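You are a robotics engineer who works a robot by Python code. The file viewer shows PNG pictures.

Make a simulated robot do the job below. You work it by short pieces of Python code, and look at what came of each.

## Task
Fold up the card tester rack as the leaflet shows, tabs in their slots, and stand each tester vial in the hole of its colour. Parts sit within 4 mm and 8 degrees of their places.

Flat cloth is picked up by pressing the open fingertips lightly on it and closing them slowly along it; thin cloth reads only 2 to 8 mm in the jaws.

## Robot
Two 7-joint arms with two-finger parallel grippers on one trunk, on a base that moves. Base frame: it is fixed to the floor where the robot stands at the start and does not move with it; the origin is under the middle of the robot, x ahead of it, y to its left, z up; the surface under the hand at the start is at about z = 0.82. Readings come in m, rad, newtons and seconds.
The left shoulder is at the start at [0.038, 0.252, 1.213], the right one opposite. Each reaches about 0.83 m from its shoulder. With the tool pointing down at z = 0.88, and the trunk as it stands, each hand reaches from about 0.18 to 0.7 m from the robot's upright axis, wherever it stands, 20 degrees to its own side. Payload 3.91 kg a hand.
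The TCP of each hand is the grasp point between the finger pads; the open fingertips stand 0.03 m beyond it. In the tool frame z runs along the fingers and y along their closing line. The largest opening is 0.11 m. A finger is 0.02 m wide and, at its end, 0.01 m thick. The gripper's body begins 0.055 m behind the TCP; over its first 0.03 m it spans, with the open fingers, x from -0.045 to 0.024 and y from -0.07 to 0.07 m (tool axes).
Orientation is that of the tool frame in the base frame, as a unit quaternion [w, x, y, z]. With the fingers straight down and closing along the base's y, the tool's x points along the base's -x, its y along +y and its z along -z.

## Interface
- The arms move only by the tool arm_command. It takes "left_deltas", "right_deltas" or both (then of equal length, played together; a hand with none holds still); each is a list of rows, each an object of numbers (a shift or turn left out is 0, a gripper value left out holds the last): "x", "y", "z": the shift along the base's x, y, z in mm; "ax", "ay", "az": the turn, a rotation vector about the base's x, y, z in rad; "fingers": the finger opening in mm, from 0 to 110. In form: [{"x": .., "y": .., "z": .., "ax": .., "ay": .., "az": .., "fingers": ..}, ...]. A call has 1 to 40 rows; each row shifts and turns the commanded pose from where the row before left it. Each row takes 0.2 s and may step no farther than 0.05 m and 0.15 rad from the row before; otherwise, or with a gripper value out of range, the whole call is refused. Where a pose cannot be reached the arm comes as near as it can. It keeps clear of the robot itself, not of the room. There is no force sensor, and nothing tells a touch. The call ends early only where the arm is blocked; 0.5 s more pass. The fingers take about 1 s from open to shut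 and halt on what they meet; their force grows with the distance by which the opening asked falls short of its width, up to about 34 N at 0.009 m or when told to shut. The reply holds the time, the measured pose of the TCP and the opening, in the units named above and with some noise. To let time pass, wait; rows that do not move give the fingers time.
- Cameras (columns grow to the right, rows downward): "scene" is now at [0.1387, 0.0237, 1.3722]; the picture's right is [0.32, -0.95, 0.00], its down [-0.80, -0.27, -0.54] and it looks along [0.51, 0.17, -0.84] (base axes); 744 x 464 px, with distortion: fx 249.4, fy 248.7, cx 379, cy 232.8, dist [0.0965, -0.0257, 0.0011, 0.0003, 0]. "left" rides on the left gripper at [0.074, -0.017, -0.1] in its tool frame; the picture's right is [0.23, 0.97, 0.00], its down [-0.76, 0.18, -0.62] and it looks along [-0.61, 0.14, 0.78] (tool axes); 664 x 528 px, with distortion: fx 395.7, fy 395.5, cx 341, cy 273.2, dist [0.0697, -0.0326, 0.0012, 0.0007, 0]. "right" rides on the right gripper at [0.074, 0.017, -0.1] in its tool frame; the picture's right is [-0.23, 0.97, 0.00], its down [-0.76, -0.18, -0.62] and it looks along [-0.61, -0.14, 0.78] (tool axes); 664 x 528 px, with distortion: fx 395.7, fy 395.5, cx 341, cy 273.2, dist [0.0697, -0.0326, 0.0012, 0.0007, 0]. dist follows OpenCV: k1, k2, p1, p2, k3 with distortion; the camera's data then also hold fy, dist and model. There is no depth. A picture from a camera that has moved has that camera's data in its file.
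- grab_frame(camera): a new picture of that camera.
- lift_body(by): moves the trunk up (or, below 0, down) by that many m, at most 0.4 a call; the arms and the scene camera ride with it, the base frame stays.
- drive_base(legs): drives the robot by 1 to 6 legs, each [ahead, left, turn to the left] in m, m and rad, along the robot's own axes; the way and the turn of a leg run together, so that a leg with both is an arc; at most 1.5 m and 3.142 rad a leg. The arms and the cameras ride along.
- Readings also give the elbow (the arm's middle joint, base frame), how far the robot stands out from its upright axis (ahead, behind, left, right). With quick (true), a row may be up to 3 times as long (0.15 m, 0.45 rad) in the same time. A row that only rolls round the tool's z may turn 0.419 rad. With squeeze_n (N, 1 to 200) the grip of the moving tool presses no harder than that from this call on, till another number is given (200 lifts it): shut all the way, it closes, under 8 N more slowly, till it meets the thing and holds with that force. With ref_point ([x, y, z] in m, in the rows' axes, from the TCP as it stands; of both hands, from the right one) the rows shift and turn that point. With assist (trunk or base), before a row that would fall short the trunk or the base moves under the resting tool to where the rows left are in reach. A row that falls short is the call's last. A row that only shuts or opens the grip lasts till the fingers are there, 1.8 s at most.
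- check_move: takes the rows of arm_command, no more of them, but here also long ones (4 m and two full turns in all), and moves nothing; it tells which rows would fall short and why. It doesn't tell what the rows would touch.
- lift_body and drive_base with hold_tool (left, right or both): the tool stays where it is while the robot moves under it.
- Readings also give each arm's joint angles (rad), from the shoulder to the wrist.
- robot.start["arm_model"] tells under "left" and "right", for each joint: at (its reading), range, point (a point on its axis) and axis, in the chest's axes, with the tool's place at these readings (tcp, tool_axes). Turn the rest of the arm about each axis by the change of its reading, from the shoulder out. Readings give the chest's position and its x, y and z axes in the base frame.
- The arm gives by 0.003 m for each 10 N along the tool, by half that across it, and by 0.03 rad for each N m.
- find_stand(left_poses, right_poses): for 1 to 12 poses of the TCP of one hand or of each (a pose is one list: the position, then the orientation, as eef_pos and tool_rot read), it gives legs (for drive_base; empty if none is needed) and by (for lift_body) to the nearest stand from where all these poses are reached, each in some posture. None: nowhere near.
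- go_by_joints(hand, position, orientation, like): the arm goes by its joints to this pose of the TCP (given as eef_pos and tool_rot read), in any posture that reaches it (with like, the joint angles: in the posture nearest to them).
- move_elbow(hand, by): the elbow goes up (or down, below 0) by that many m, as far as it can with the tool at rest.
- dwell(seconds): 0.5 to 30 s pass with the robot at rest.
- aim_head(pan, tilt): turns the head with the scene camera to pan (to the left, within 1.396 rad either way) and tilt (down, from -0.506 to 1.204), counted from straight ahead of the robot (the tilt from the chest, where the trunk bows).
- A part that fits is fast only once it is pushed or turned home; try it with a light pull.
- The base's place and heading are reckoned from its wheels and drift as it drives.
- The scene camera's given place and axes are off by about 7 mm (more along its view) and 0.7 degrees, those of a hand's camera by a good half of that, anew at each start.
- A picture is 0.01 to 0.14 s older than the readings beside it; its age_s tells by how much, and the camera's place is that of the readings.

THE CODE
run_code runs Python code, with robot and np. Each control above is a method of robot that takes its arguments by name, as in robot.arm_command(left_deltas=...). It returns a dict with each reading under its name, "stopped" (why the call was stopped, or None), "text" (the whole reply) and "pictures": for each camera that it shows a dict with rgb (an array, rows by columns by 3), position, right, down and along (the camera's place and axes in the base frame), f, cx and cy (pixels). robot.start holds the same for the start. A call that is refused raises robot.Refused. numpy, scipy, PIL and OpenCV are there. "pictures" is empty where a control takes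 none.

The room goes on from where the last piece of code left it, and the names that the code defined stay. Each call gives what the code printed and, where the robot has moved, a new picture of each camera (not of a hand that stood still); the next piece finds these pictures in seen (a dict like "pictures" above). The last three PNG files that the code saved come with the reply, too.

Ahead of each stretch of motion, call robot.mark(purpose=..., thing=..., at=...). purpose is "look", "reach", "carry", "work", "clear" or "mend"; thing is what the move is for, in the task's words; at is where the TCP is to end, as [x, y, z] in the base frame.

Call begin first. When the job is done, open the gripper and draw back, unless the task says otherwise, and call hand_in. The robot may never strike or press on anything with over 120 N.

Request:
begin()

```text
The code runs in /workdir/runs/start0.
time_s: 0.0
left_eef_pos: [0.6028, 0.2515, 1.0049]
left_tool_rot: [0.0, -0.001, 1.0, 0.0]
left_opening: 0.1101
left_joint angles: [1.489, 0.447, -0.859, 1.18, 1.018, -1.89, 0.513]
left_elbow: [0.332, 0.3739, 1.1157]
right_eef_pos: [0.5587, -0.1127, 1.0678]
right_tool_rot: [0.001, 0.0, 1.0, -0.001]
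right_opening: 0.11
right_joint angles: [1.89, 0.37, -1.449, 1.328, -1.592, 1.696, -2.183]
right_elbow: [0.3573, -0.3433, 1.2209]
trunk travel left (down, up): [-0.468, 0.047]
robot x, y, heading: [0.0038, -0.0013, 0.002]
stands out: [0.654, 0.28, 0.456, 0.416]
chest position: [0.0191, 0.0003, 1.2194]
chest axes: [[0.9532, 0.0, -0.3023], [0.0, 1.0, 0.0], [0.3023, 0.0, 0.9532]]
head pan, tilt: [0.325, 0.998]
at 0 s; pictures: scene, right, left
```

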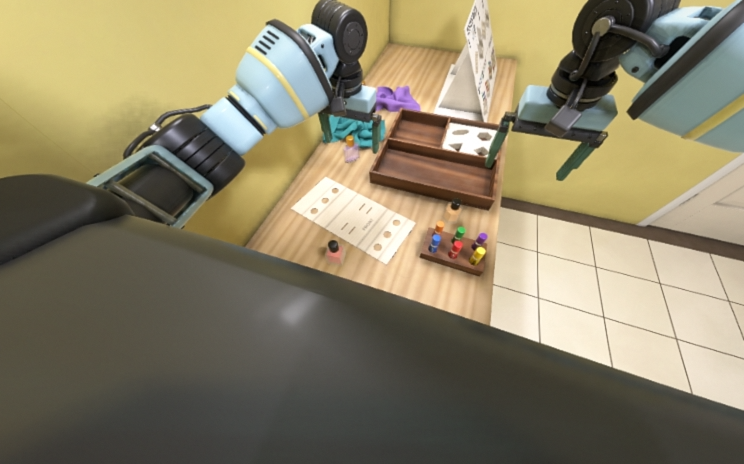

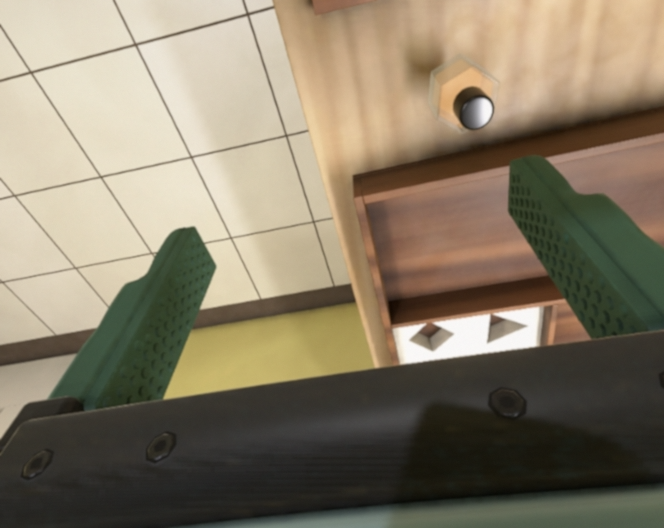

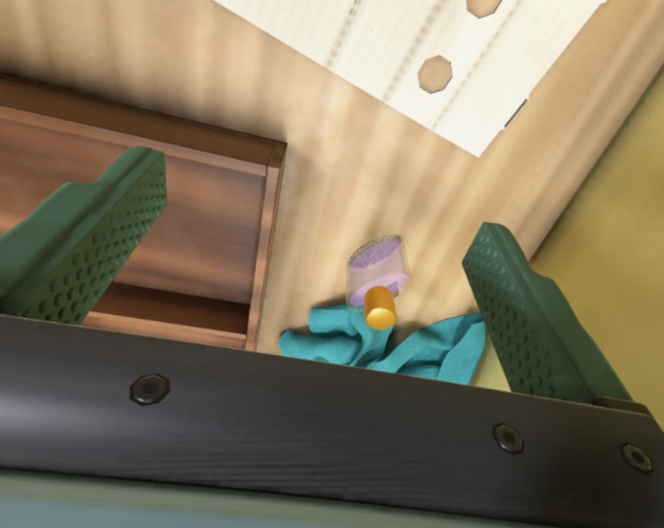

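```python
import numpy as np, cv2
from PIL import Image
s=robot.start
print(s.keys())
for k,v in s.items():
    if k not in('pictures','text','arm_model'): print(k,v)
print(s['arm_model'])
for k,p in s['pictures'].items():
    print(k,{a:(b if a!='rgb' else b.shape) for a,b in p.items()})
def crop(p,x0,y0,x1,y1,k,name):
    im=Image.fromarray(p['rgb'] if isinstance(p,dict) else p).crop((x0,y0,x1,y1)).resize((int((x1-x0)*k),int((y1-y0)*k)),Image.BICUBIC); im.save(name)
p=s['pictures']['scene']
crop(p,280,160,510,300,5,'a.png')
crop(p,400,0,540,140,6,'b.png')
```

```text
dict_keys(['stopped', 'text', 'time_s', 'left_eef_pos', 'left_tool_rot', 'left_opening', 'left_joint angles', 'left_elbow', 'right_eef_pos', 'right_tool_rot', 'right_opening', 'right_joint angles', 'right_elbow', 'trunk travel left (down, up)', 'robot x, y, heading', 'stands out', 'chest position', 'chest axes', 'head pan, tilt', 'pictures', 'arm_model'])
stopped None
time_s 0.0
left_eef_pos [0.6028, 0.2515, 1.0049]
left_tool_rot [0.0, -0.001, 1.0, 0.0]
left_opening 0.1101
left_joint angles [1.489, 0.447, -0.859, 1.18, 1.018, -1.89, 0.513]
left_elbow [0.332, 0.3739, 1.1157]
right_eef_pos [0.5587, -0.1127, 1.0678]
right_tool_rot [0.001, 0.0, 1.0, -0.001]
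right_opening 0.11
right_joint angles [1.89, 0.37, -1.449, 1.328, -1.592, 1.696, -2.183]
right_elbow [0.3573, -0.3433, 1.2209]
trunk travel left (down, up) [-0.468, 0.047]
robot x, y, heading [0.0038, -0.0013, 0.002]
stands out [0.654, 0.28, 0.456, 0.416]
chest position [0.0191, 0.0003, 1.2194]
chest axes [[0.9532, 0.0, -0.3023], [0.0, 1.0, 0.0], [0.3023, 0.0, 0.9532]]
head pan, tilt [0.325, 0.998]
{'left': {'at': [1.48911, 0.4475, -0.85888, 1.18002, 1.01753, -1.89037, 0.51365], 'range': [[-1.15192, 2.96706], [-0.40143, 2.56563], [-2.56563, 2.56563], [0.03491, 2.51327], [-2.86234, 2.86234], [-2.00713, 2.00713], [-3.00197, 3.00197]], 'point': [[0.02, 0.182, 0.0], [0.02, 0.252, 0.0], [0.1097, 0.2952, -0.0073], [0.3304, 0.3755, -0.0057], [0.4192, 0.3495, 0.0391], [0.564, 0.252, 0.1539], [0.5806, 0.252, 0.1014]], 'axis': [[0.0, -1.0, 0.0], [0.0815, 0.0, 0.9967], [-0.8986, -0.4326, 0.0735], [0.22, -0.589, -0.7776], [-0.6933, 0.4664, -0.5494], [-0.4683, -0.871, -0.1484], [-0.3022, 0.0, 0.9533]], 'slides': [False, False, False, False, False, False, False], 'tcp': [0.6214, 0.252, -0.0272], 'tool_axes': [[-0.9533, -0.0002, -0.3022], [-0.0002, 1.0, -0.0001], [0.3022, 0.0, -0.9533]]}, 'right': {'at': [1.88932, 0.36949, -1.44827, 1.32907, -1.59157, 1.69594, -2.18288], 'range': [[-1.15192, 2.96706], [-0.40143, 2.56563], [-2.56563, 2.56563], [0.03491, 2.51327], [-2.86234, 2.86234], [-2.00713, 2.00713], [-3.00197, 3.00197]], 'point': [[0.02, -0.182, 0.0], [0.02, -0.252, 0.0], [0.1084, -0.2881, 0.0292], [0.3238, -0.3444, 0.1041], [0.3971, -0.2817, 0.1396], [0.5026, -0.1121, 0.2005], [0.5193, -0.1121, 0.1481]], 'axis': [[0.0, -1.0, 0.0], [0.3132, 0.0, -0.9497], [0.8856, -0.3611, 0.2921], [-0.3528, -0.114, 0.9287], [0.5053, 0.8122, 0.2916], [-0.78, 0.5744, -0.2482], [0.3032, -0.0001, -0.9529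]], 'slides': [False, False, False, False, False, False, False], 'tcp': [0.5603, -0.1121, 0.0195], 'tool_axes': [[-0.9529, -0.0001, -0.3032], [-0.0001, 1.0, -0.0001], [0.3032, -0.0001, -0.9529]]}}
scene {'position': array([0.1387, 0.0237, 1.3722]), 'right': array([ 0.3193, -0.9477,  0.    ]), 'down': array([-0.7967, -0.2684, -0.5415]), 'along': array([ 0.5132,  0.1729, -0.8407]), 'f': 249.4, 'cx': 379.0, 'cy': 232.8, 'fy': 248.7, 'dist': array([ 0.0965, -0.0257,  0.0011,  0.0003,  0.    ]), 'model': 'radial', 'age_s': 0.016, 'rgb': (464, 744, 3)}
right {'position': array([ 0.4857, -0.0946,  1.1676]), 'right': array([2.273e-01, 9.739e-01, 4.000e-04]), 'down': array([ 0.7601, -0.1777,  0.625 ]), 'along': array([ 0.6087, -0.1417, -0.7806]), 'f': 395.7, 'cx': 341.0, 'cy': 273.2, 'fy': 395.5, 'dist': array([ 0.0697, -0.0326,  0.0012,  0.0007,  0.    ]), 'model': 'radial', 'age_s': 0.05, 'rgb': (528, 664, 3)}
left {'position': array([0.5288, 0.2339, 1.1034]), 'right': array([-2.283e-01,  9.736e-01, -7.000e-04]), 'down': array([0.762 , 0.1791, 0.6224]), 'along': array([ 0.6061,  0.1415, -0.7827]), 'f': 395.7, 'cx': 341.0, 'cy': 273.2, 'fy': 395.5, 'dist': array([ 0.0697, -0.0326,  0.0012,  0.0007,  0.    ]), 'model': 'radial', 'age_s': 0.041, 'rgb': (528, 664, 3)}
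at 0 s; pictures: a.png, b.png
```

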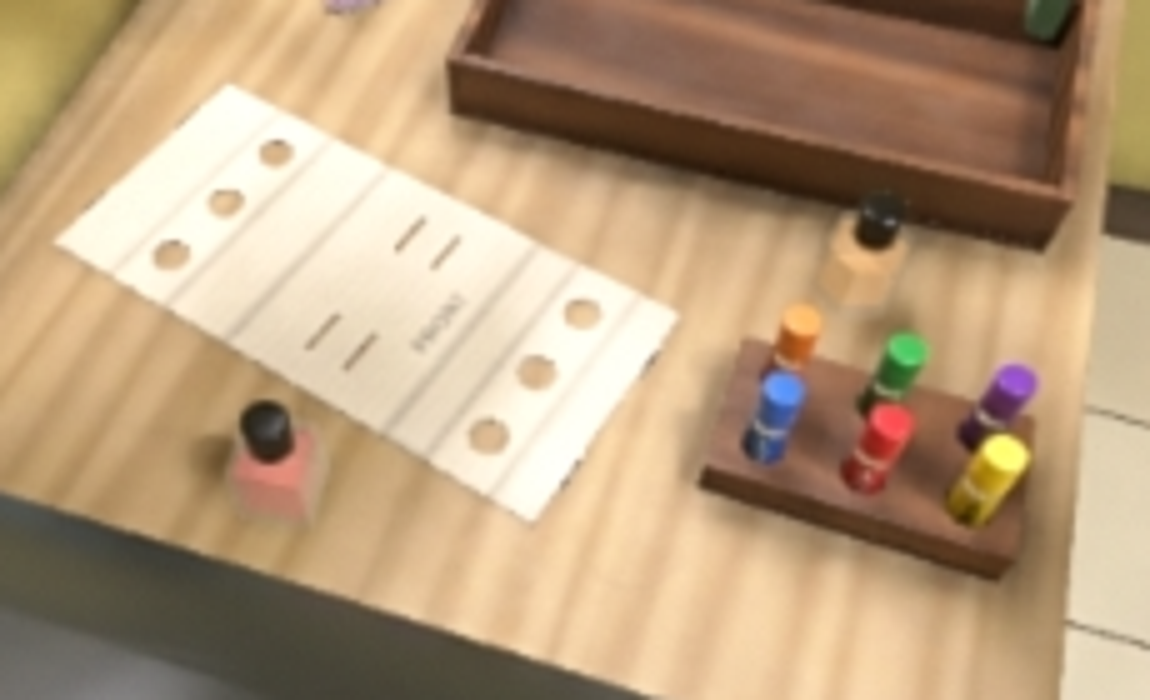

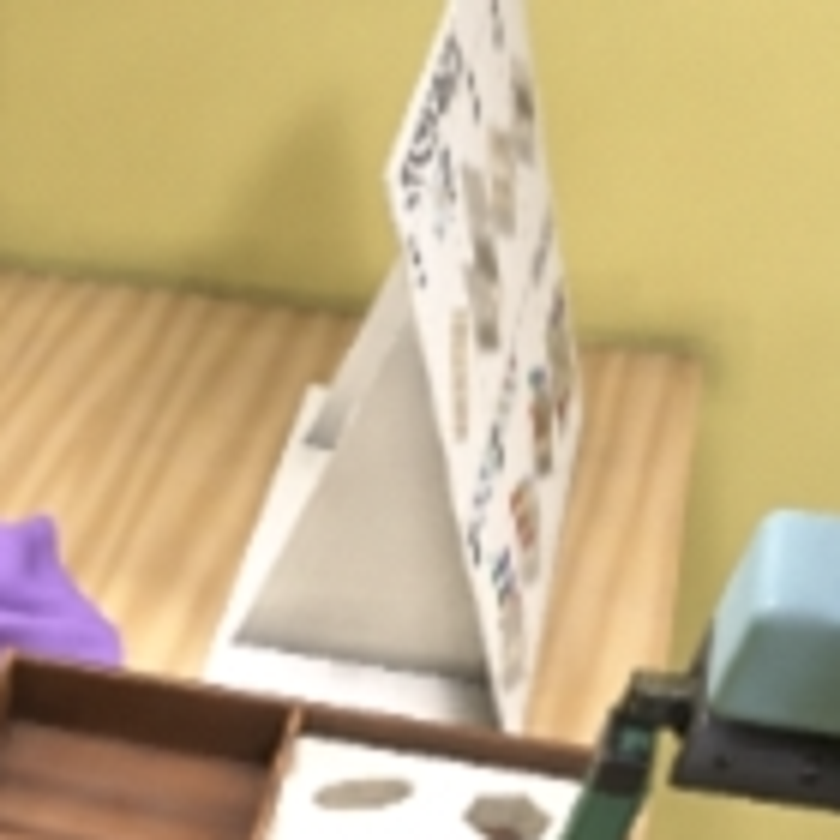

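```python
from scipy.spatial.transform import Rotation as Rot
np.set_printoptions(precision=4,suppress=True,linewidth=160)
def K(p): return np.array([[p['f'],0,p['cx']],[0,p['fy'],p['cy']],[0,0,1.]])
def Rc(p): return np.array([p['right'],p['down'],p['along']]).T
def ray(p,u,v):
    n=cv2.undistortPointsIter(np.array([[[u,v]]],float),K(p),np.array(p['dist'],float),None,None,(3,100,1e-9))[0,0]
    d=Rc(p)@np.array([n[0],n[1],1]); return d/np.linalg.norm(d)
def onz(p,u,v,z):
    d=ray(p,u,v); o=np.array(p['position']); return o+d*(z-o[2])/d[2]
def proj(p,X):
    X=np.atleast_2d(np.array(X,float)); c=(X-p['position'])@Rc(p)
    return cv2.projectPoints(c,np.zeros(3),np.zeros(3),K(p),np.array(p['dist'],float))[0][:,0]
def tri(obs):
    A=np.zeros((3,3));b=np.zeros(3)
    for p,u,v in obs:
        d=ray(p,u,v);M=np.eye(3)-np.outer(d,d);A+=M;b+=M@p['position']
    X=np.linalg.solve(A,b)
    return X,[np.round(proj(p,X)[0]-[u,v],1) for p,u,v in obs]
S0=s['pictures']; p=S0['scene']
for n,(u,v) in dict(c1=(280+55/5,160+241/5),c2=(280+230/5,160+85/5),c3=(280+680/5,160+316/5),c4=(280+532/5,160+521/5),leafnear=(400+515/6,735/6),leaffar=(400+582/6,425/6),tabfr=(400+700/6,360/6),tabr=(493,284),tabnear=(490,325),tabl=(245,245),tabfl=(390,42),pink=(335,261),tan=(452,220),st1=(420,257.5),st2=(480,275),tray1=(370,182),tray2=(489,210)).items():
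    print(n,onz(p,u,v,0.82))
print(tri([(p,326,177),(S0['left'],479,157)]))
print(tri([(p,370,172),(S0['left'],286,143)]))
print(tri([(p,494.3,200.5),(S0['right'],353,175)]))
print(tri([(p,280+275/5,160+153/5),(S0['left'],435,74)]))
```

```text
c1 [0.4751 0.395  0.82  ]
c2 [0.6166 0.3553 0.82  ]
c3 [0.5369 0.0526 0.82  ]
c4 [0.3952 0.0911 0.82  ]
leafnear [ 1.0378 -0.072   0.82  ]
leaffar [ 1.4037 -0.0729  0.82  ]
tabfr [ 1.5161 -0.143   0.82  ]
tabr [ 0.427  -0.1535  0.82  ]
tabnear [ 0.3331 -0.1541  0.82  ]
tabl [0.3349 0.4425 0.82  ]
tabfl [1.5286 0.4364 0.82  ]
pink [0.3635 0.213  0.82  ]
tan [ 0.5779 -0.0364  0.82  ]
st1 [0.4392 0.0182 0.82  ]
st2 [ 0.4398 -0.1239  0.82  ]
tray1 [0.6406 0.2215 0.82  ]
tray2 [ 0.6432 -0.1251  0.82  ]
(array([0.6205, 0.3594, 0.8155]), [array([-0.4, -0.1]), array([-1.9, -0.1])])
(array([0.6222, 0.218 , 0.8751]), [array([-1.7,  0.7]), array([-7.6,  4.1])])
(array([ 0.6119, -0.1148,  0.8914]), [array([ 0., -0.]), array([ 0., -0.])])
(array([0.5741, 0.3065, 0.8209]), [array([ 0.1, -0. ]), array([ 0.2, -0. ])])
at 0 s; pictures: none, as the robot has not moved
```

```python
crop(S0['left'],300,0,664,200,3.5,'a.png')
def rect(p,o,ex,ey,w,h,res):
    us,vs=np.meshgrid(np.arange(int(w/res))*res,np.arange(int(h/res))*res)
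    X=np.array(o)+us[...,None]*np.array(ex)+vs[...,None]*np.array(ey)
    uv=proj(p,X.reshape(-1,3)).reshape(us.shape+(2,)).astype(np.float32)
    return cv2.remap(p['rgb'],uv[...,0],uv[...,1],cv2.INTER_CUBIC)
im=rect(p,[0.70,0.45,0.82],[0,-1,0],[-1,0,0],0.62,0.40,0.0005)
Image.fromarray(im).save('b.png')
e=np.array([0,-np.sin(0.2),-np.cos(0.2)])
im=rect(p,np.array([1.0,-0.072,0.82])-e*0.36,[1,0,0],e,0.46,0.38,0.0005)
Image.fromarray(im).save('c.png')
```

```text
at 0 s; pictures: a.png, b.png, c.png
```

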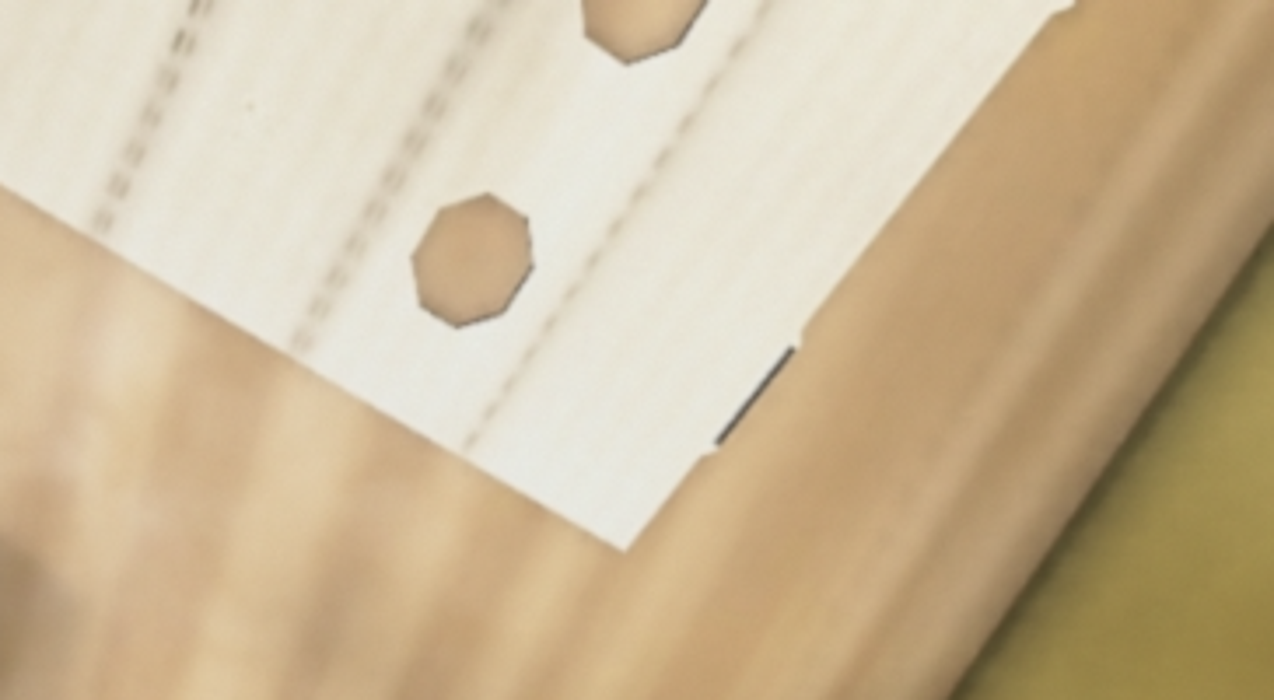

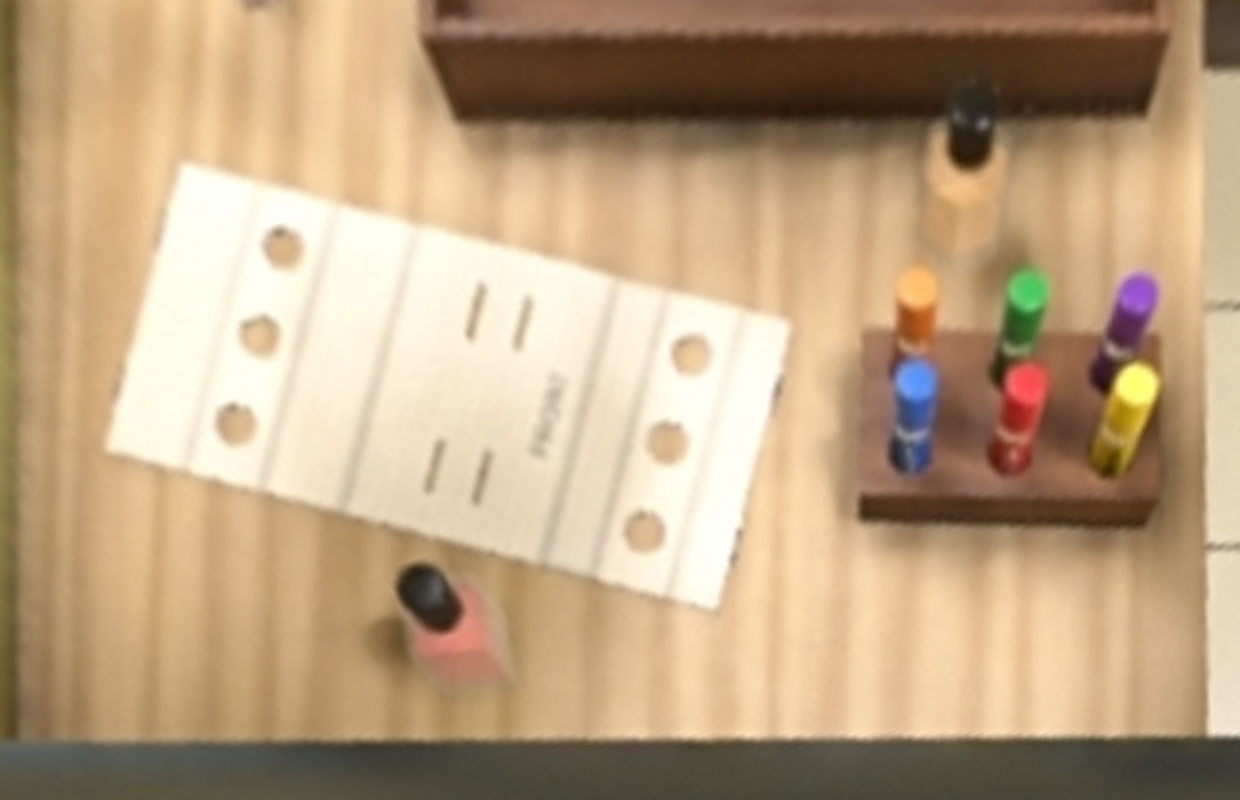

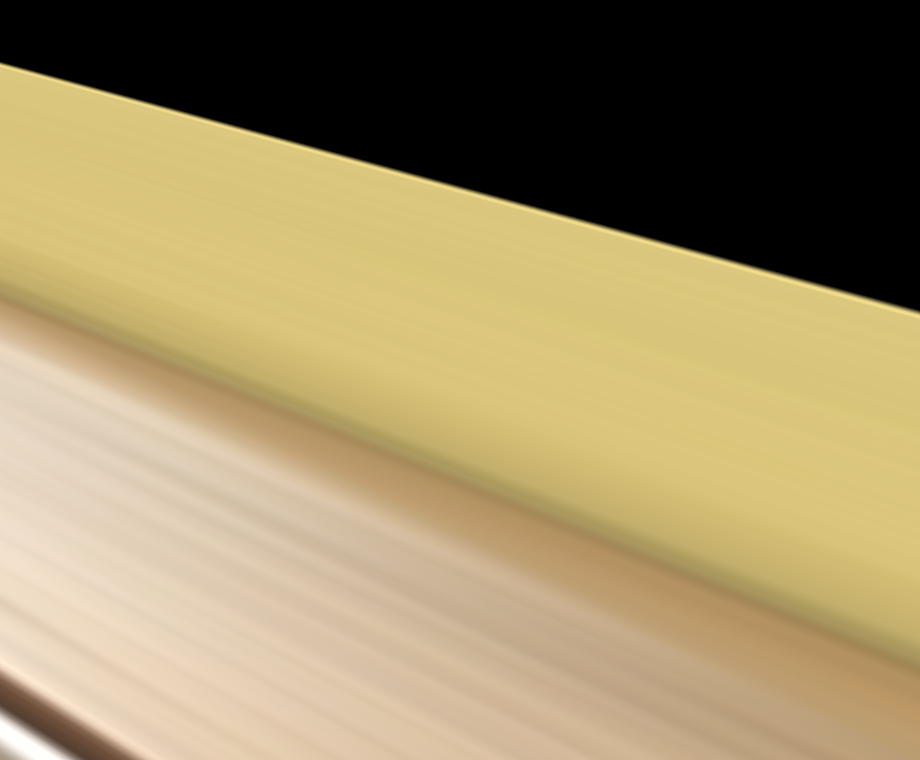

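```python
robot.mark(purpose="look",thing="leaflet",at=s['right_eef_pos'])
r=robot.aim_head(pan=-0.9,tilt=0.65)
print(r['text'])
```

```text
time_s: 1.8
left_eef_pos: [0.6028, 0.2515, 1.0049]
left_tool_rot: [0.0, -0.001, 1.0, 0.0]
left_opening: 0.1101
left_joint angles: [1.489, 0.447, -0.859, 1.18, 1.018, -1.89, 0.513]
left_elbow: [0.332, 0.3739, 1.1157]
right_eef_pos: [0.5587, -0.1127, 1.0678]
right_tool_rot: [0.0, 0.0, 1.0, -0.001]
right_opening: 0.11
right_joint angles: [1.89, 0.37, -1.449, 1.328, -1.592, 1.696, -2.183]
right_elbow: [0.3573, -0.3433, 1.2209]
trunk travel left (down, up): [-0.468, 0.047]
robot x, y, heading: [0.0038, -0.0013, 0.002]
stands out: [0.654, 0.28, 0.456, 0.416]
chest position: [0.0191, 0.0003, 1.2194]
chest axes: [[0.9532, 0.0, -0.3023], [0.0, 1.0, 0.0], [0.3023, 0.0, 0.9532]]
head pan, tilt: [-0.902, 0.648]
at 2 s; pictures: scene
```

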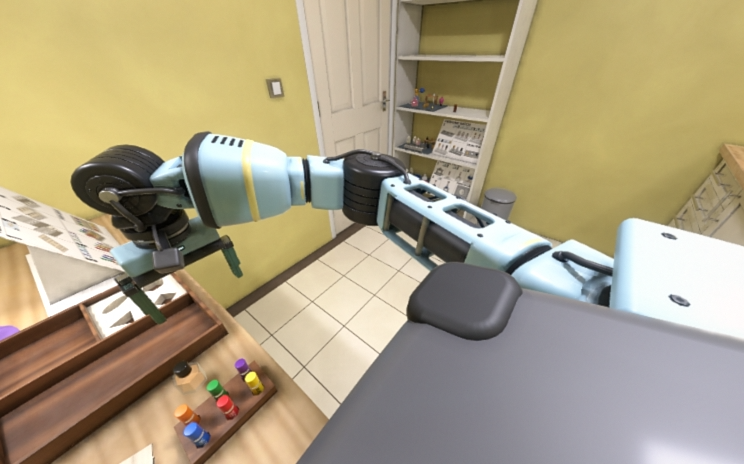

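```python
P1=seen['scene']
for n,(u,v) in dict(door=(365,225),wall=(232,315),bin=(495,232),w2=(560,243),fl=(400,320),fl2=(335,415),ff=(670,228)).items(): print(n,onz(P1,u,v,0.0))
print(tri([(p,400+387/6,175/6),(P1,-30,200)]))
print(tri([(p,400+582/6,425/6),(P1,110,226)]))
print(tri([(p,400+515/6,735/6),(P1,122,270)]))
print(tri([(p,280+1005/5,160+453/5),(P1,251,377)]))
crop(P1,0,170,200,340,5,'a.png')
```

```text
door [ 1.4587 -1.5393  0.    ]
wall [ 1.4687 -0.2723  0.    ]
bin [ 0.4476 -2.1951  0.    ]
w2 [-0.021  -2.3677  0.    ]
fl [ 0.6037 -0.8905  0.    ]
fl2 [ 0.5659 -0.3006  0.    ]
ff [-0.7    -3.1818  0.    ]
(array([0.8696, 0.0521, 1.1545]), [array([ 11.6, -17.4]), array([ 1.2, 19.9])])
(array([ 1.6137, -0.0885,  0.7304]), [array([ 0.1, -0.5]), array([0.5, 0.4])])
(array([ 0.8131, -0.049 ,  0.9753]), [array([ 2.9, -6.2]), array([3.7, 6.1])])
(array([ 0.4601, -0.102 ,  0.8863]), [array([-0.2,  0.9]), array([-0.7, -0.8])])
at 2 s; pictures: a.png
```

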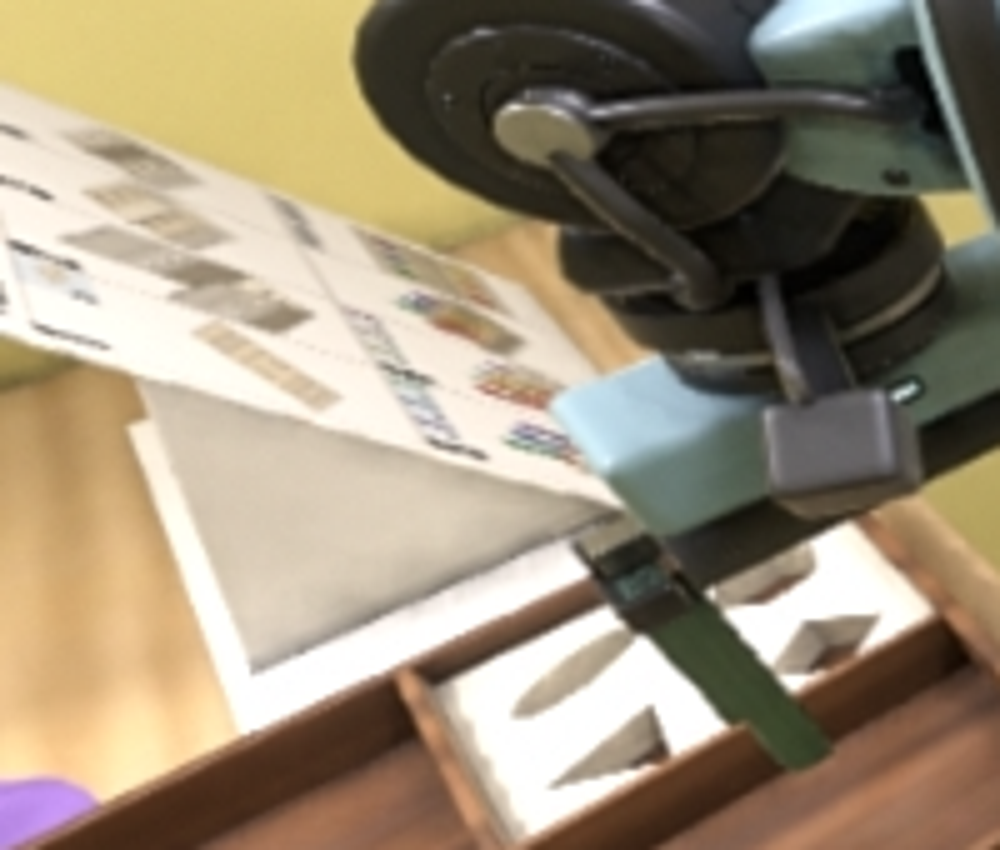

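```python
def q2R(q): return Rot.from_quat([q[1],q[2],q[3],q[0]])
def R2q(R): q=R.as_quat(); return [q[3],q[0],q[1],q[2]]
DOWN=Rot.from_matrix(np.diag([-1.,1,-1]))
def Rz(a): return Rot.from_rotvec([0,0,np.radians(a)])
def Ry(a): return Rot.from_rotvec([0,np.radians(a),0])
def Rx(a): return Rot.from_rotvec([np.radians(a),0,0])
CMD={}
def sync(r,hands=('left','right')):
    for h in hands: CMD[h]=(np.array(r[h+'_eef_pos']),q2R(r[h+'_tool_rot']))
sync(s)
def mkrows(h,wps,step=0.04,rstep=0.13,start=None):
    """wps: list of (pos,R,fingers[,nrows])"""
    P,R=start or CMD[h]; rows=[]
    for w in wps:
        P2=P if w[0] is None else np.array(w[0],float); R2=R if w[1] is None else w[1]; f=w[2] if len(w)>2 else None
        rv=(R2*R.inv()).as_rotvec(); d=P2-P
        n=max(1,int(np.ceil(np.linalg.norm(d)/step-1e-6)),int(np.ceil(np.linalg.norm(rv)/rstep-1e-6)))
        if len(w)>3: n=max(w[3],int(np.ceil(np.linalg.norm(d)/0.049)),int(np.ceil(np.linalg.norm(rv)/0.149)))
        for i in range(n):
            row=dict(x=d[0]/n*1e3,y=d[1]/n*1e3,z=d[2]/n*1e3,ax=rv[0]/n,ay=rv[1]/n,az=rv[2]/n)
            if f is not None: row['fingers']=float(f)
            rows.append({k:float(v) for k,v in row.items()})
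        P,R=P2,R2
    return rows,(P,R)
def rep(r):
    print('t',r['time_s'],'stopped',r['stopped'])
    for h in('left','right'):
        e=np.array(r[h+'_eef_pos'])-CMD[h][0]; er=(q2R(r[h+'_tool_rot'])*CMD[h][1].inv()).as_rotvec()
        print(h,r[h+'_eef_pos'],'err mm',np.round(e*1e3,1),'deg',np.round(np.degrees(er),1),'open',r[h+'_opening'],'q',r[h+'_joint angles'],'elbow',r[h+'_elbow'])
    print('chest',r['chest position'],r['chest axes'][0],'base',r['robot x, y, heading'])
LAST=[None]
def move(L=None,R=None,check=False,step=0.04,rstep=0.13,**kw):
    a={};ends={}
    for h,w in(('left',L),('right',R)):
        if w is not None: a[h+'_deltas'],ends[h]=mkrows(h,w,step,rstep)
    n=max(len(v) for v in a.values())
    for v in a.values(): v+= [dict(x=0.)]*(n-len(v))
    if check:
        r=robot.check_move(**a); print(n,'rows',r['text']); return r
    r=robot.arm_command(**a,**kw); CMD.update(ends); LAST[0]=r; rep(r)
    if r['stopped']: print(r['text'])
    return r
Rl=Rz(65)*Ry(-58)*DOWN
print(Rl.as_matrix())
print(robot.find_stand(left_poses=[[1.02,-0.33,0.99]+R2q(Rl)])['text'])
# same pose relative to the present stand, as a test
move(L=[([1.02-0.36,-0.33+0.62,0.99],Rl,110)],check=True)
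```

```text
[[-0.224  -0.9063  0.3584]
 [-0.4803  0.4226  0.7686]
 [-0.848   0.     -0.5299]]
legs: [[0.45, -0.45, 0.0]]
by: -0.1
12 rows every row is in reach
at 2 s; pictures: scene
```

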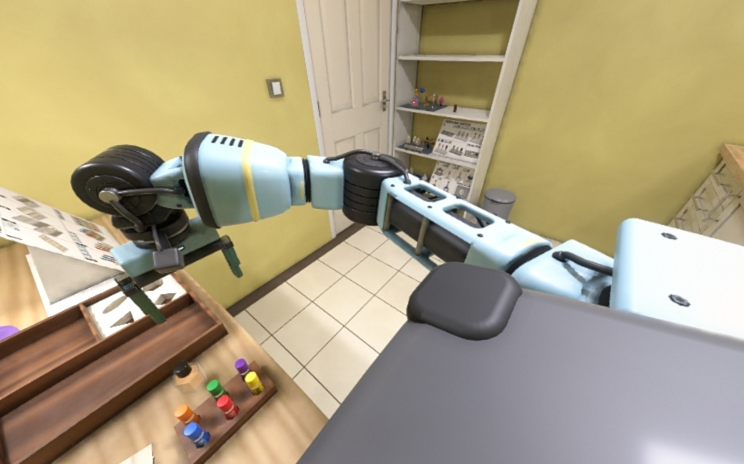

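```python
robot.mark(purpose="look",thing="leaflet",at=[1.0,-0.37,1.005])
r=robot.drive_base(legs=[[0,-0.60,0],[0.42,0,0]]); print(r['text'])
r=robot.aim_head(pan=0.75,tilt=0.3); sync(r); rep(r)
P2=r['pictures']['scene']
```

```text
time_s: 10.2
left_eef_pos: [1.0298, -0.367, 1.0044]
left_tool_rot: [0.001, 0.012, 1.0, 0.0]
left_opening: 0.1101
left_joint angles: [1.489, 0.447, -0.859, 1.18, 1.018, -1.89, 0.513]
left_elbow: [0.7599, -0.2391, 1.1133]
right_eef_pos: [0.9756, -0.7291, 1.0672]
right_tool_rot: [0.0, 0.012, 1.0, 0.0]
right_opening: 0.11
right_joint angles: [1.89, 0.37, -1.449, 1.33, -1.592, 1.696, -2.183]
right_elbow: [0.7718, -0.9576, 1.2198]
trunk travel left (down, up): [-0.468, 0.047]
robot x, y, heading: [0.4165, -0.603, -0.025]
stands out: [0.654, 0.28, 0.456, 0.416]
chest position: [0.4394, -0.6061, 1.2192]
chest axes: [[0.9527, -0.022, -0.3031], [0.023, 0.9997, 0.0], [0.303, -0.007, 0.953]]
head pan, tilt: [-0.902, 0.648]
t 12.3 stopped None
left [1.0282, -0.3668, 1.0045] err mm [0. 0. 0.] deg [0. 0. 0.] open 0.1101 q [1.489, 0.447, -0.859, 1.18, 1.018, -1.89, 0.513] elbow [0.7607, -0.2398, 1.114]
right [0.9752, -0.7292, 1.0677] err mm [0. 0. 0.] deg [0. 0. 0.] open 0.11 q [1.89, 0.37, -1.449, 1.328, -1.592, 1.696, -2.183] elbow [0.7718, -0.9576, 1.2198]
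chest [0.4388, -0.6047, 1.2181] [0.953, -0.022, -0.3023] base [0.4167, -0.603, -0.025]
Traceback (most recent call last):
  File "code7", line 5, in <module>
    P2=r['pictures']['scene']
       ~~~~~~~~~~~~~^^^^^^^^^
KeyError: 'scene'
at 12 s; pictures: scene, right, left
```

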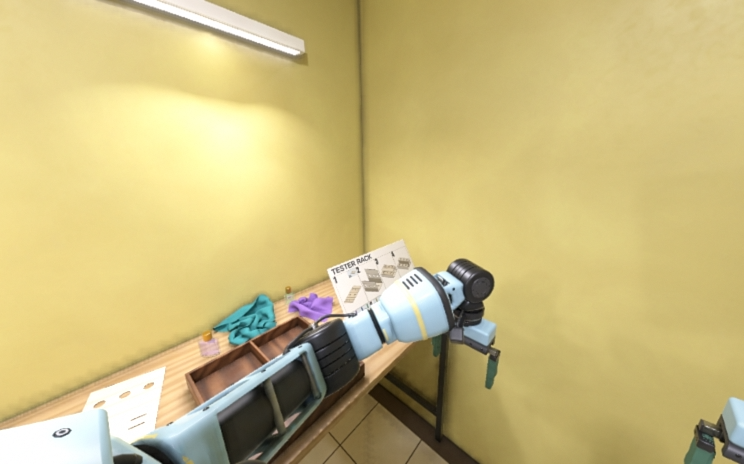

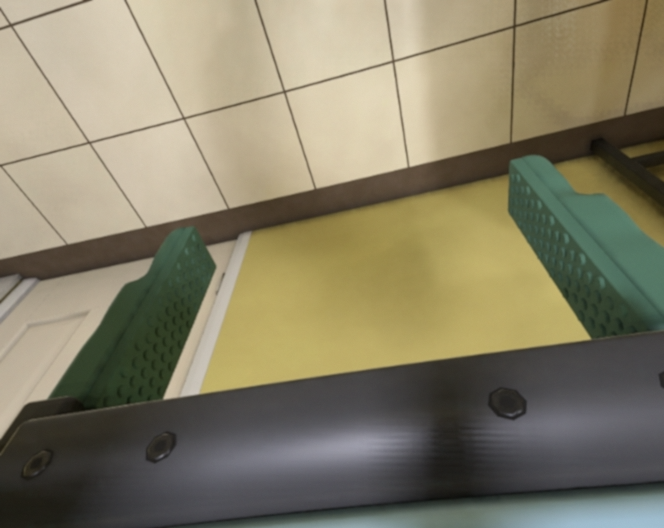

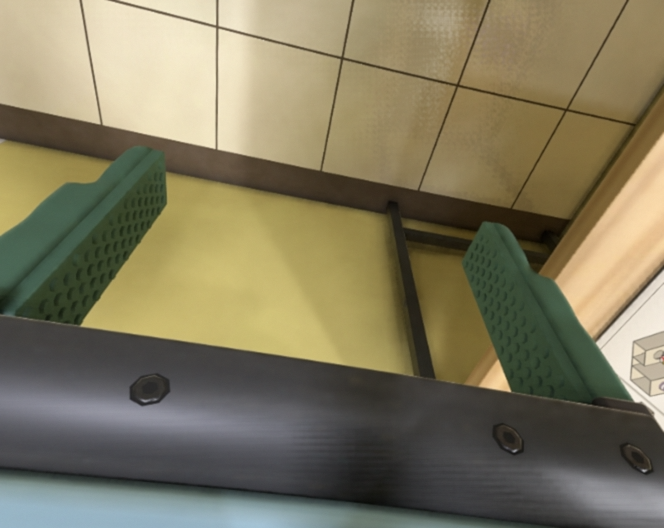

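```python
P2=seen['scene']
A,e=tri([(p,400+387/6,175/6),(P2,327,269)]);print(A,e)
print(tri([(p,400+462/6,-4),(P2,403,239.5)]))
crop(P2,300,220,440,330,7,'a.png')
def campose(h,P,R):
    M=R.as_matrix(); sg=-1 if h=='left' else 1
    pp=S0[h]; M0=q2R(s[h+'_tool_rot']).as_matrix()
    o=M0.T@(pp['position']-np.array(s[h+'_eef_pos'])); C=M0.T@Rc(pp)
    o=np.array([0.074,0.017*sg,-0.1])
    C=M@C
    return dict(pp,position=np.array(P)+M@o,right=C[:,0],down=C[:,1],along=C[:,2])
LC=np.array([[A[0],A[1],A[2]],[A[0]+0.37,A[1],A[2]],[A[0],-0.07,0.825],[A[0]+0.37,-0.07,0.825]])
for yaw,pit,pos in [(60,55,[1.05,-0.30,1.03]),(65,55,[1.08,-0.30,1.05]),(60,60,[1.05,-0.30,1.05]),(55,60,[1.05,-0.30,1.05]),(55,62,[1.05,-0.28,1.06])]:
    c=campose('left',pos,Rz(yaw)*Ry(-pit)*DOWN); print(yaw,pit,c['position'],proj(c,LC).round().tolist())
```

```text
[1.0049 0.0763 1.0821] [array([ 0. , -1.9]), array([-0. ,  1.2])]
(array([1.4378, 0.0899, 1.0504]), [array([ 1. , -9.1]), array([-0.,  5.])])
60 55 [ 1.0025 -0.4162  1.0267] [[491.0, 331.0], [232.0, 271.0], [557.0, 26.0], [187.0, 40.0]]
65 55 [ 1.0429 -0.4199  1.0467] [[492.0, 313.0], [222.0, 256.0], [576.0, 3.0], [180.0, 5.0]]
60 60 [ 1.0029 -0.4155  1.0359] [[498.0, 291.0], [240.0, 230.0], [587.0, -39.0], [190.0, -20.0]]
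55 60 [ 0.993  -0.411   1.0359] [[530.0, 299.0], [269.0, 235.0], [621.0, -46.0], [223.0, -5.0]]
55 62 [ 0.9934 -0.3905  1.0416] [[533.0, 283.0], [263.0, 216.0], [643.0, -100.0], [211.0, -45.0]]
at 12 s; pictures: a.png
```

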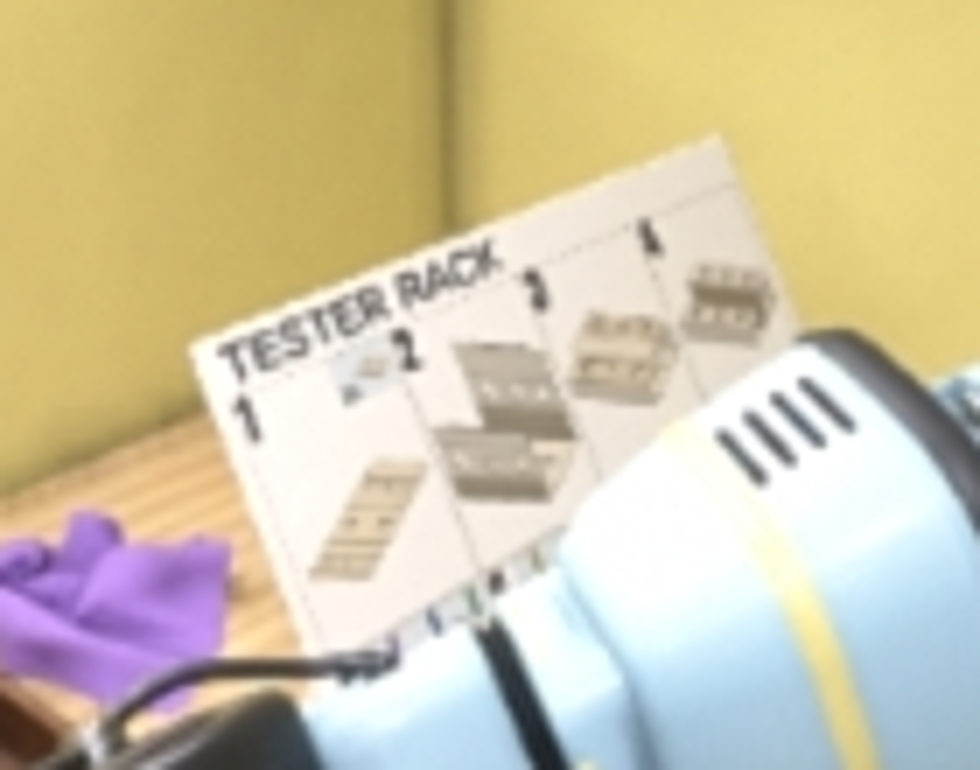

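```python
for yaw,pit,pos in [(70,52,[1.07,-0.27,1.06]),(72,52,[1.08,-0.26,1.06]),(75,50,[1.10,-0.26,1.06]),(75,48,[1.10,-0.25,1.07])]:
    c=campose('left',pos,Rz(yaw)*Ry(-pit)*DOWN); print(yaw,pit,c['position'],proj(c,LC).round().tolist())
w=[([1.09,-0.26,1.07],Rz(74)*Ry(-50)*DOWN,110)]
rr=move(L=w,check=True)
if 'every row' in rr['text']:
    robot.mark(purpose="look",thing="leaflet",at=w[0][0]); move(L=w)
    PL=robot.grab_frame(camera='left')['pictures']['left']
    Image.fromarray(PL['rgb'][::-1,::-1][150:,40:560]).resize((1560,1134),Image.BICUBIC).save('a.png')
```

```text
70 52 [ 1.0434 -0.3927  1.0633] [[455.0, 312.0], [168.0, 258.0], [533.0, -10.0], [117.0, -22.0]]
72 52 [ 1.0577 -0.3835  1.0633] [[454.0, 313.0], [157.0, 257.0], [541.0, -18.0], [103.0, -40.0]]
75 50 [ 1.0843 -0.3843  1.0676] [[454.0, 322.0], [149.0, 267.0], [544.0, 3.0], [104.0, -35.0]]
75 48 [ 1.0844 -0.374   1.0819] [[456.0, 323.0], [143.0, 269.0], [543.0, -5.0], [100.0, -39.0]]
12 rows every row is in reach
t 15.3 stopped None
left [1.0908, -0.2606, 1.0699] err mm [ 0.8 -0.6 -0.1] deg [-0.3  0.1  0.2] open 0.1101 q [1.632, 0.384, -1.1, 1.014, 0.281, -1.906, 1.609] elbow [0.7777, -0.2603, 1.147]
right [0.9752, -0.7294, 1.0689] err mm [ 0.  -0.2  1.2] deg [0. 0. 0.] open 0.11 q [1.89, 0.37, -1.449, 1.33, -1.592, 1.696, -2.182] elbow [0.7718, -0.9576, 1.2198]
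chest [0.4388, -0.6046, 1.2179] [0.9528, -0.0219, -0.3028] base [0.4167, -0.603, -0.025]
at 15 s; pictures: scene, left, a.png
```

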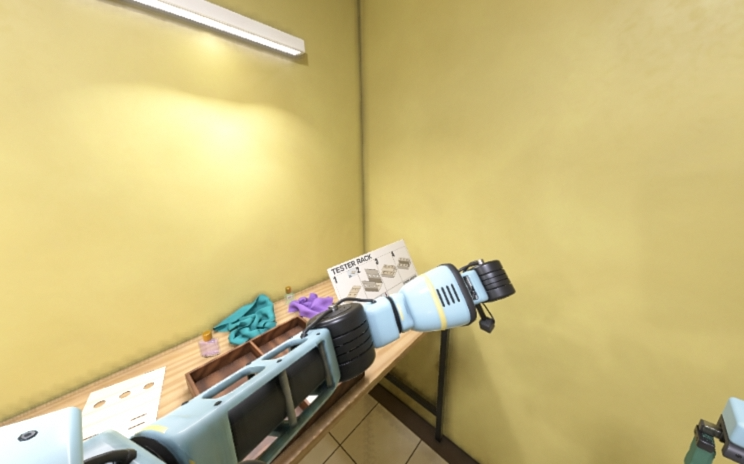

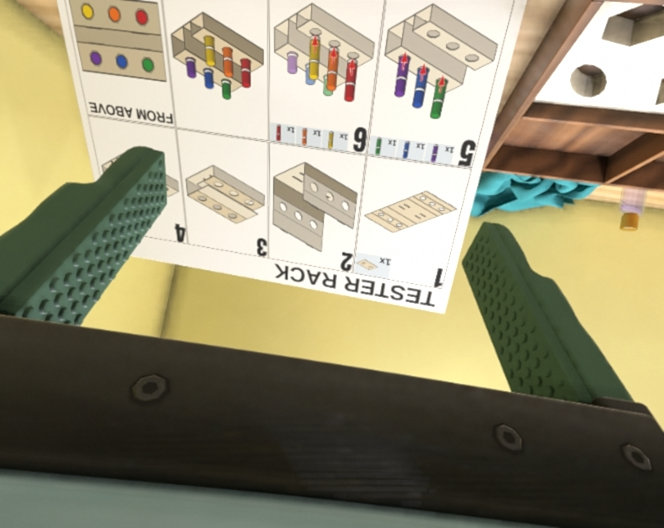

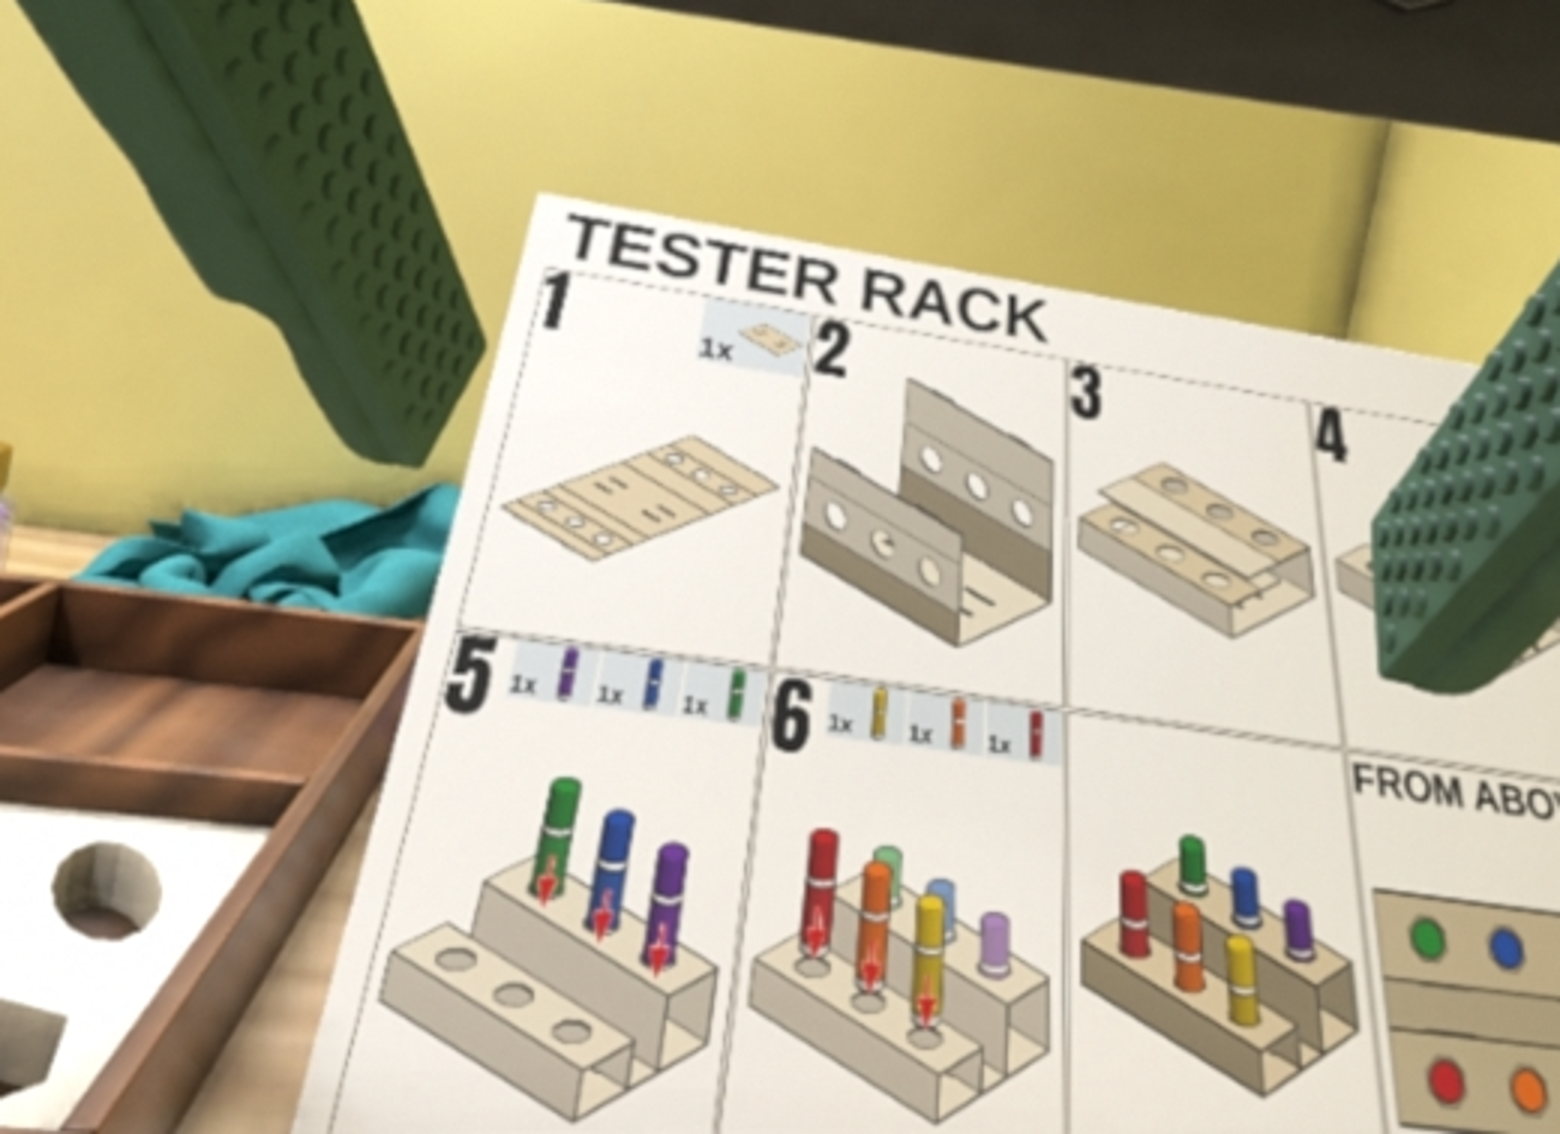

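```python
w=[([1.09,-0.27,1.09],Rz(58)*Ry(-38)*DOWN,110)]
c=campose('left',w[0][0],w[0][1]); print(proj(c,LC).round().tolist())
robot.mark(purpose="look",thing="leaflet",at=w[0][0]); move(L=w)
PL2=robot.grab_frame(camera='left')['pictures']['left']
Image.fromarray(PL2['rgb'][::-1,::-1][150:,60:560]).resize((1500,1134),Image.BICUBIC).save('a.png')
```

```text
[[548.0, 363.0], [243.0, 329.0], [571.0, 32.0], [213.0, 96.0]]
t 16.3 stopped None
left [1.0902, -0.2708, 1.0925] err mm [ 0.2 -0.8  2.5] deg [-0.3 -0.2 -0.3] open 0.1101 q [1.627, 0.482, -0.976, 1.183, 0.471, -1.845, 1.382] elbow [0.7679, -0.2311, 1.1513]
right [0.9752, -0.7295, 1.0688] err mm [ 0.  -0.3  1.1] deg [ 0.   0.1 -0. ] open 0.11 q [1.89, 0.37, -1.449, 1.33, -1.592, 1.696, -2.183] elbow [0.7661, -0.9586, 1.2193]
chest [0.4388, -0.6046, 1.2179] [0.9528, -0.022, -0.3028] base [0.4167, -0.6031, -0.025]
at 16 s; pictures: scene, left, a.png
```

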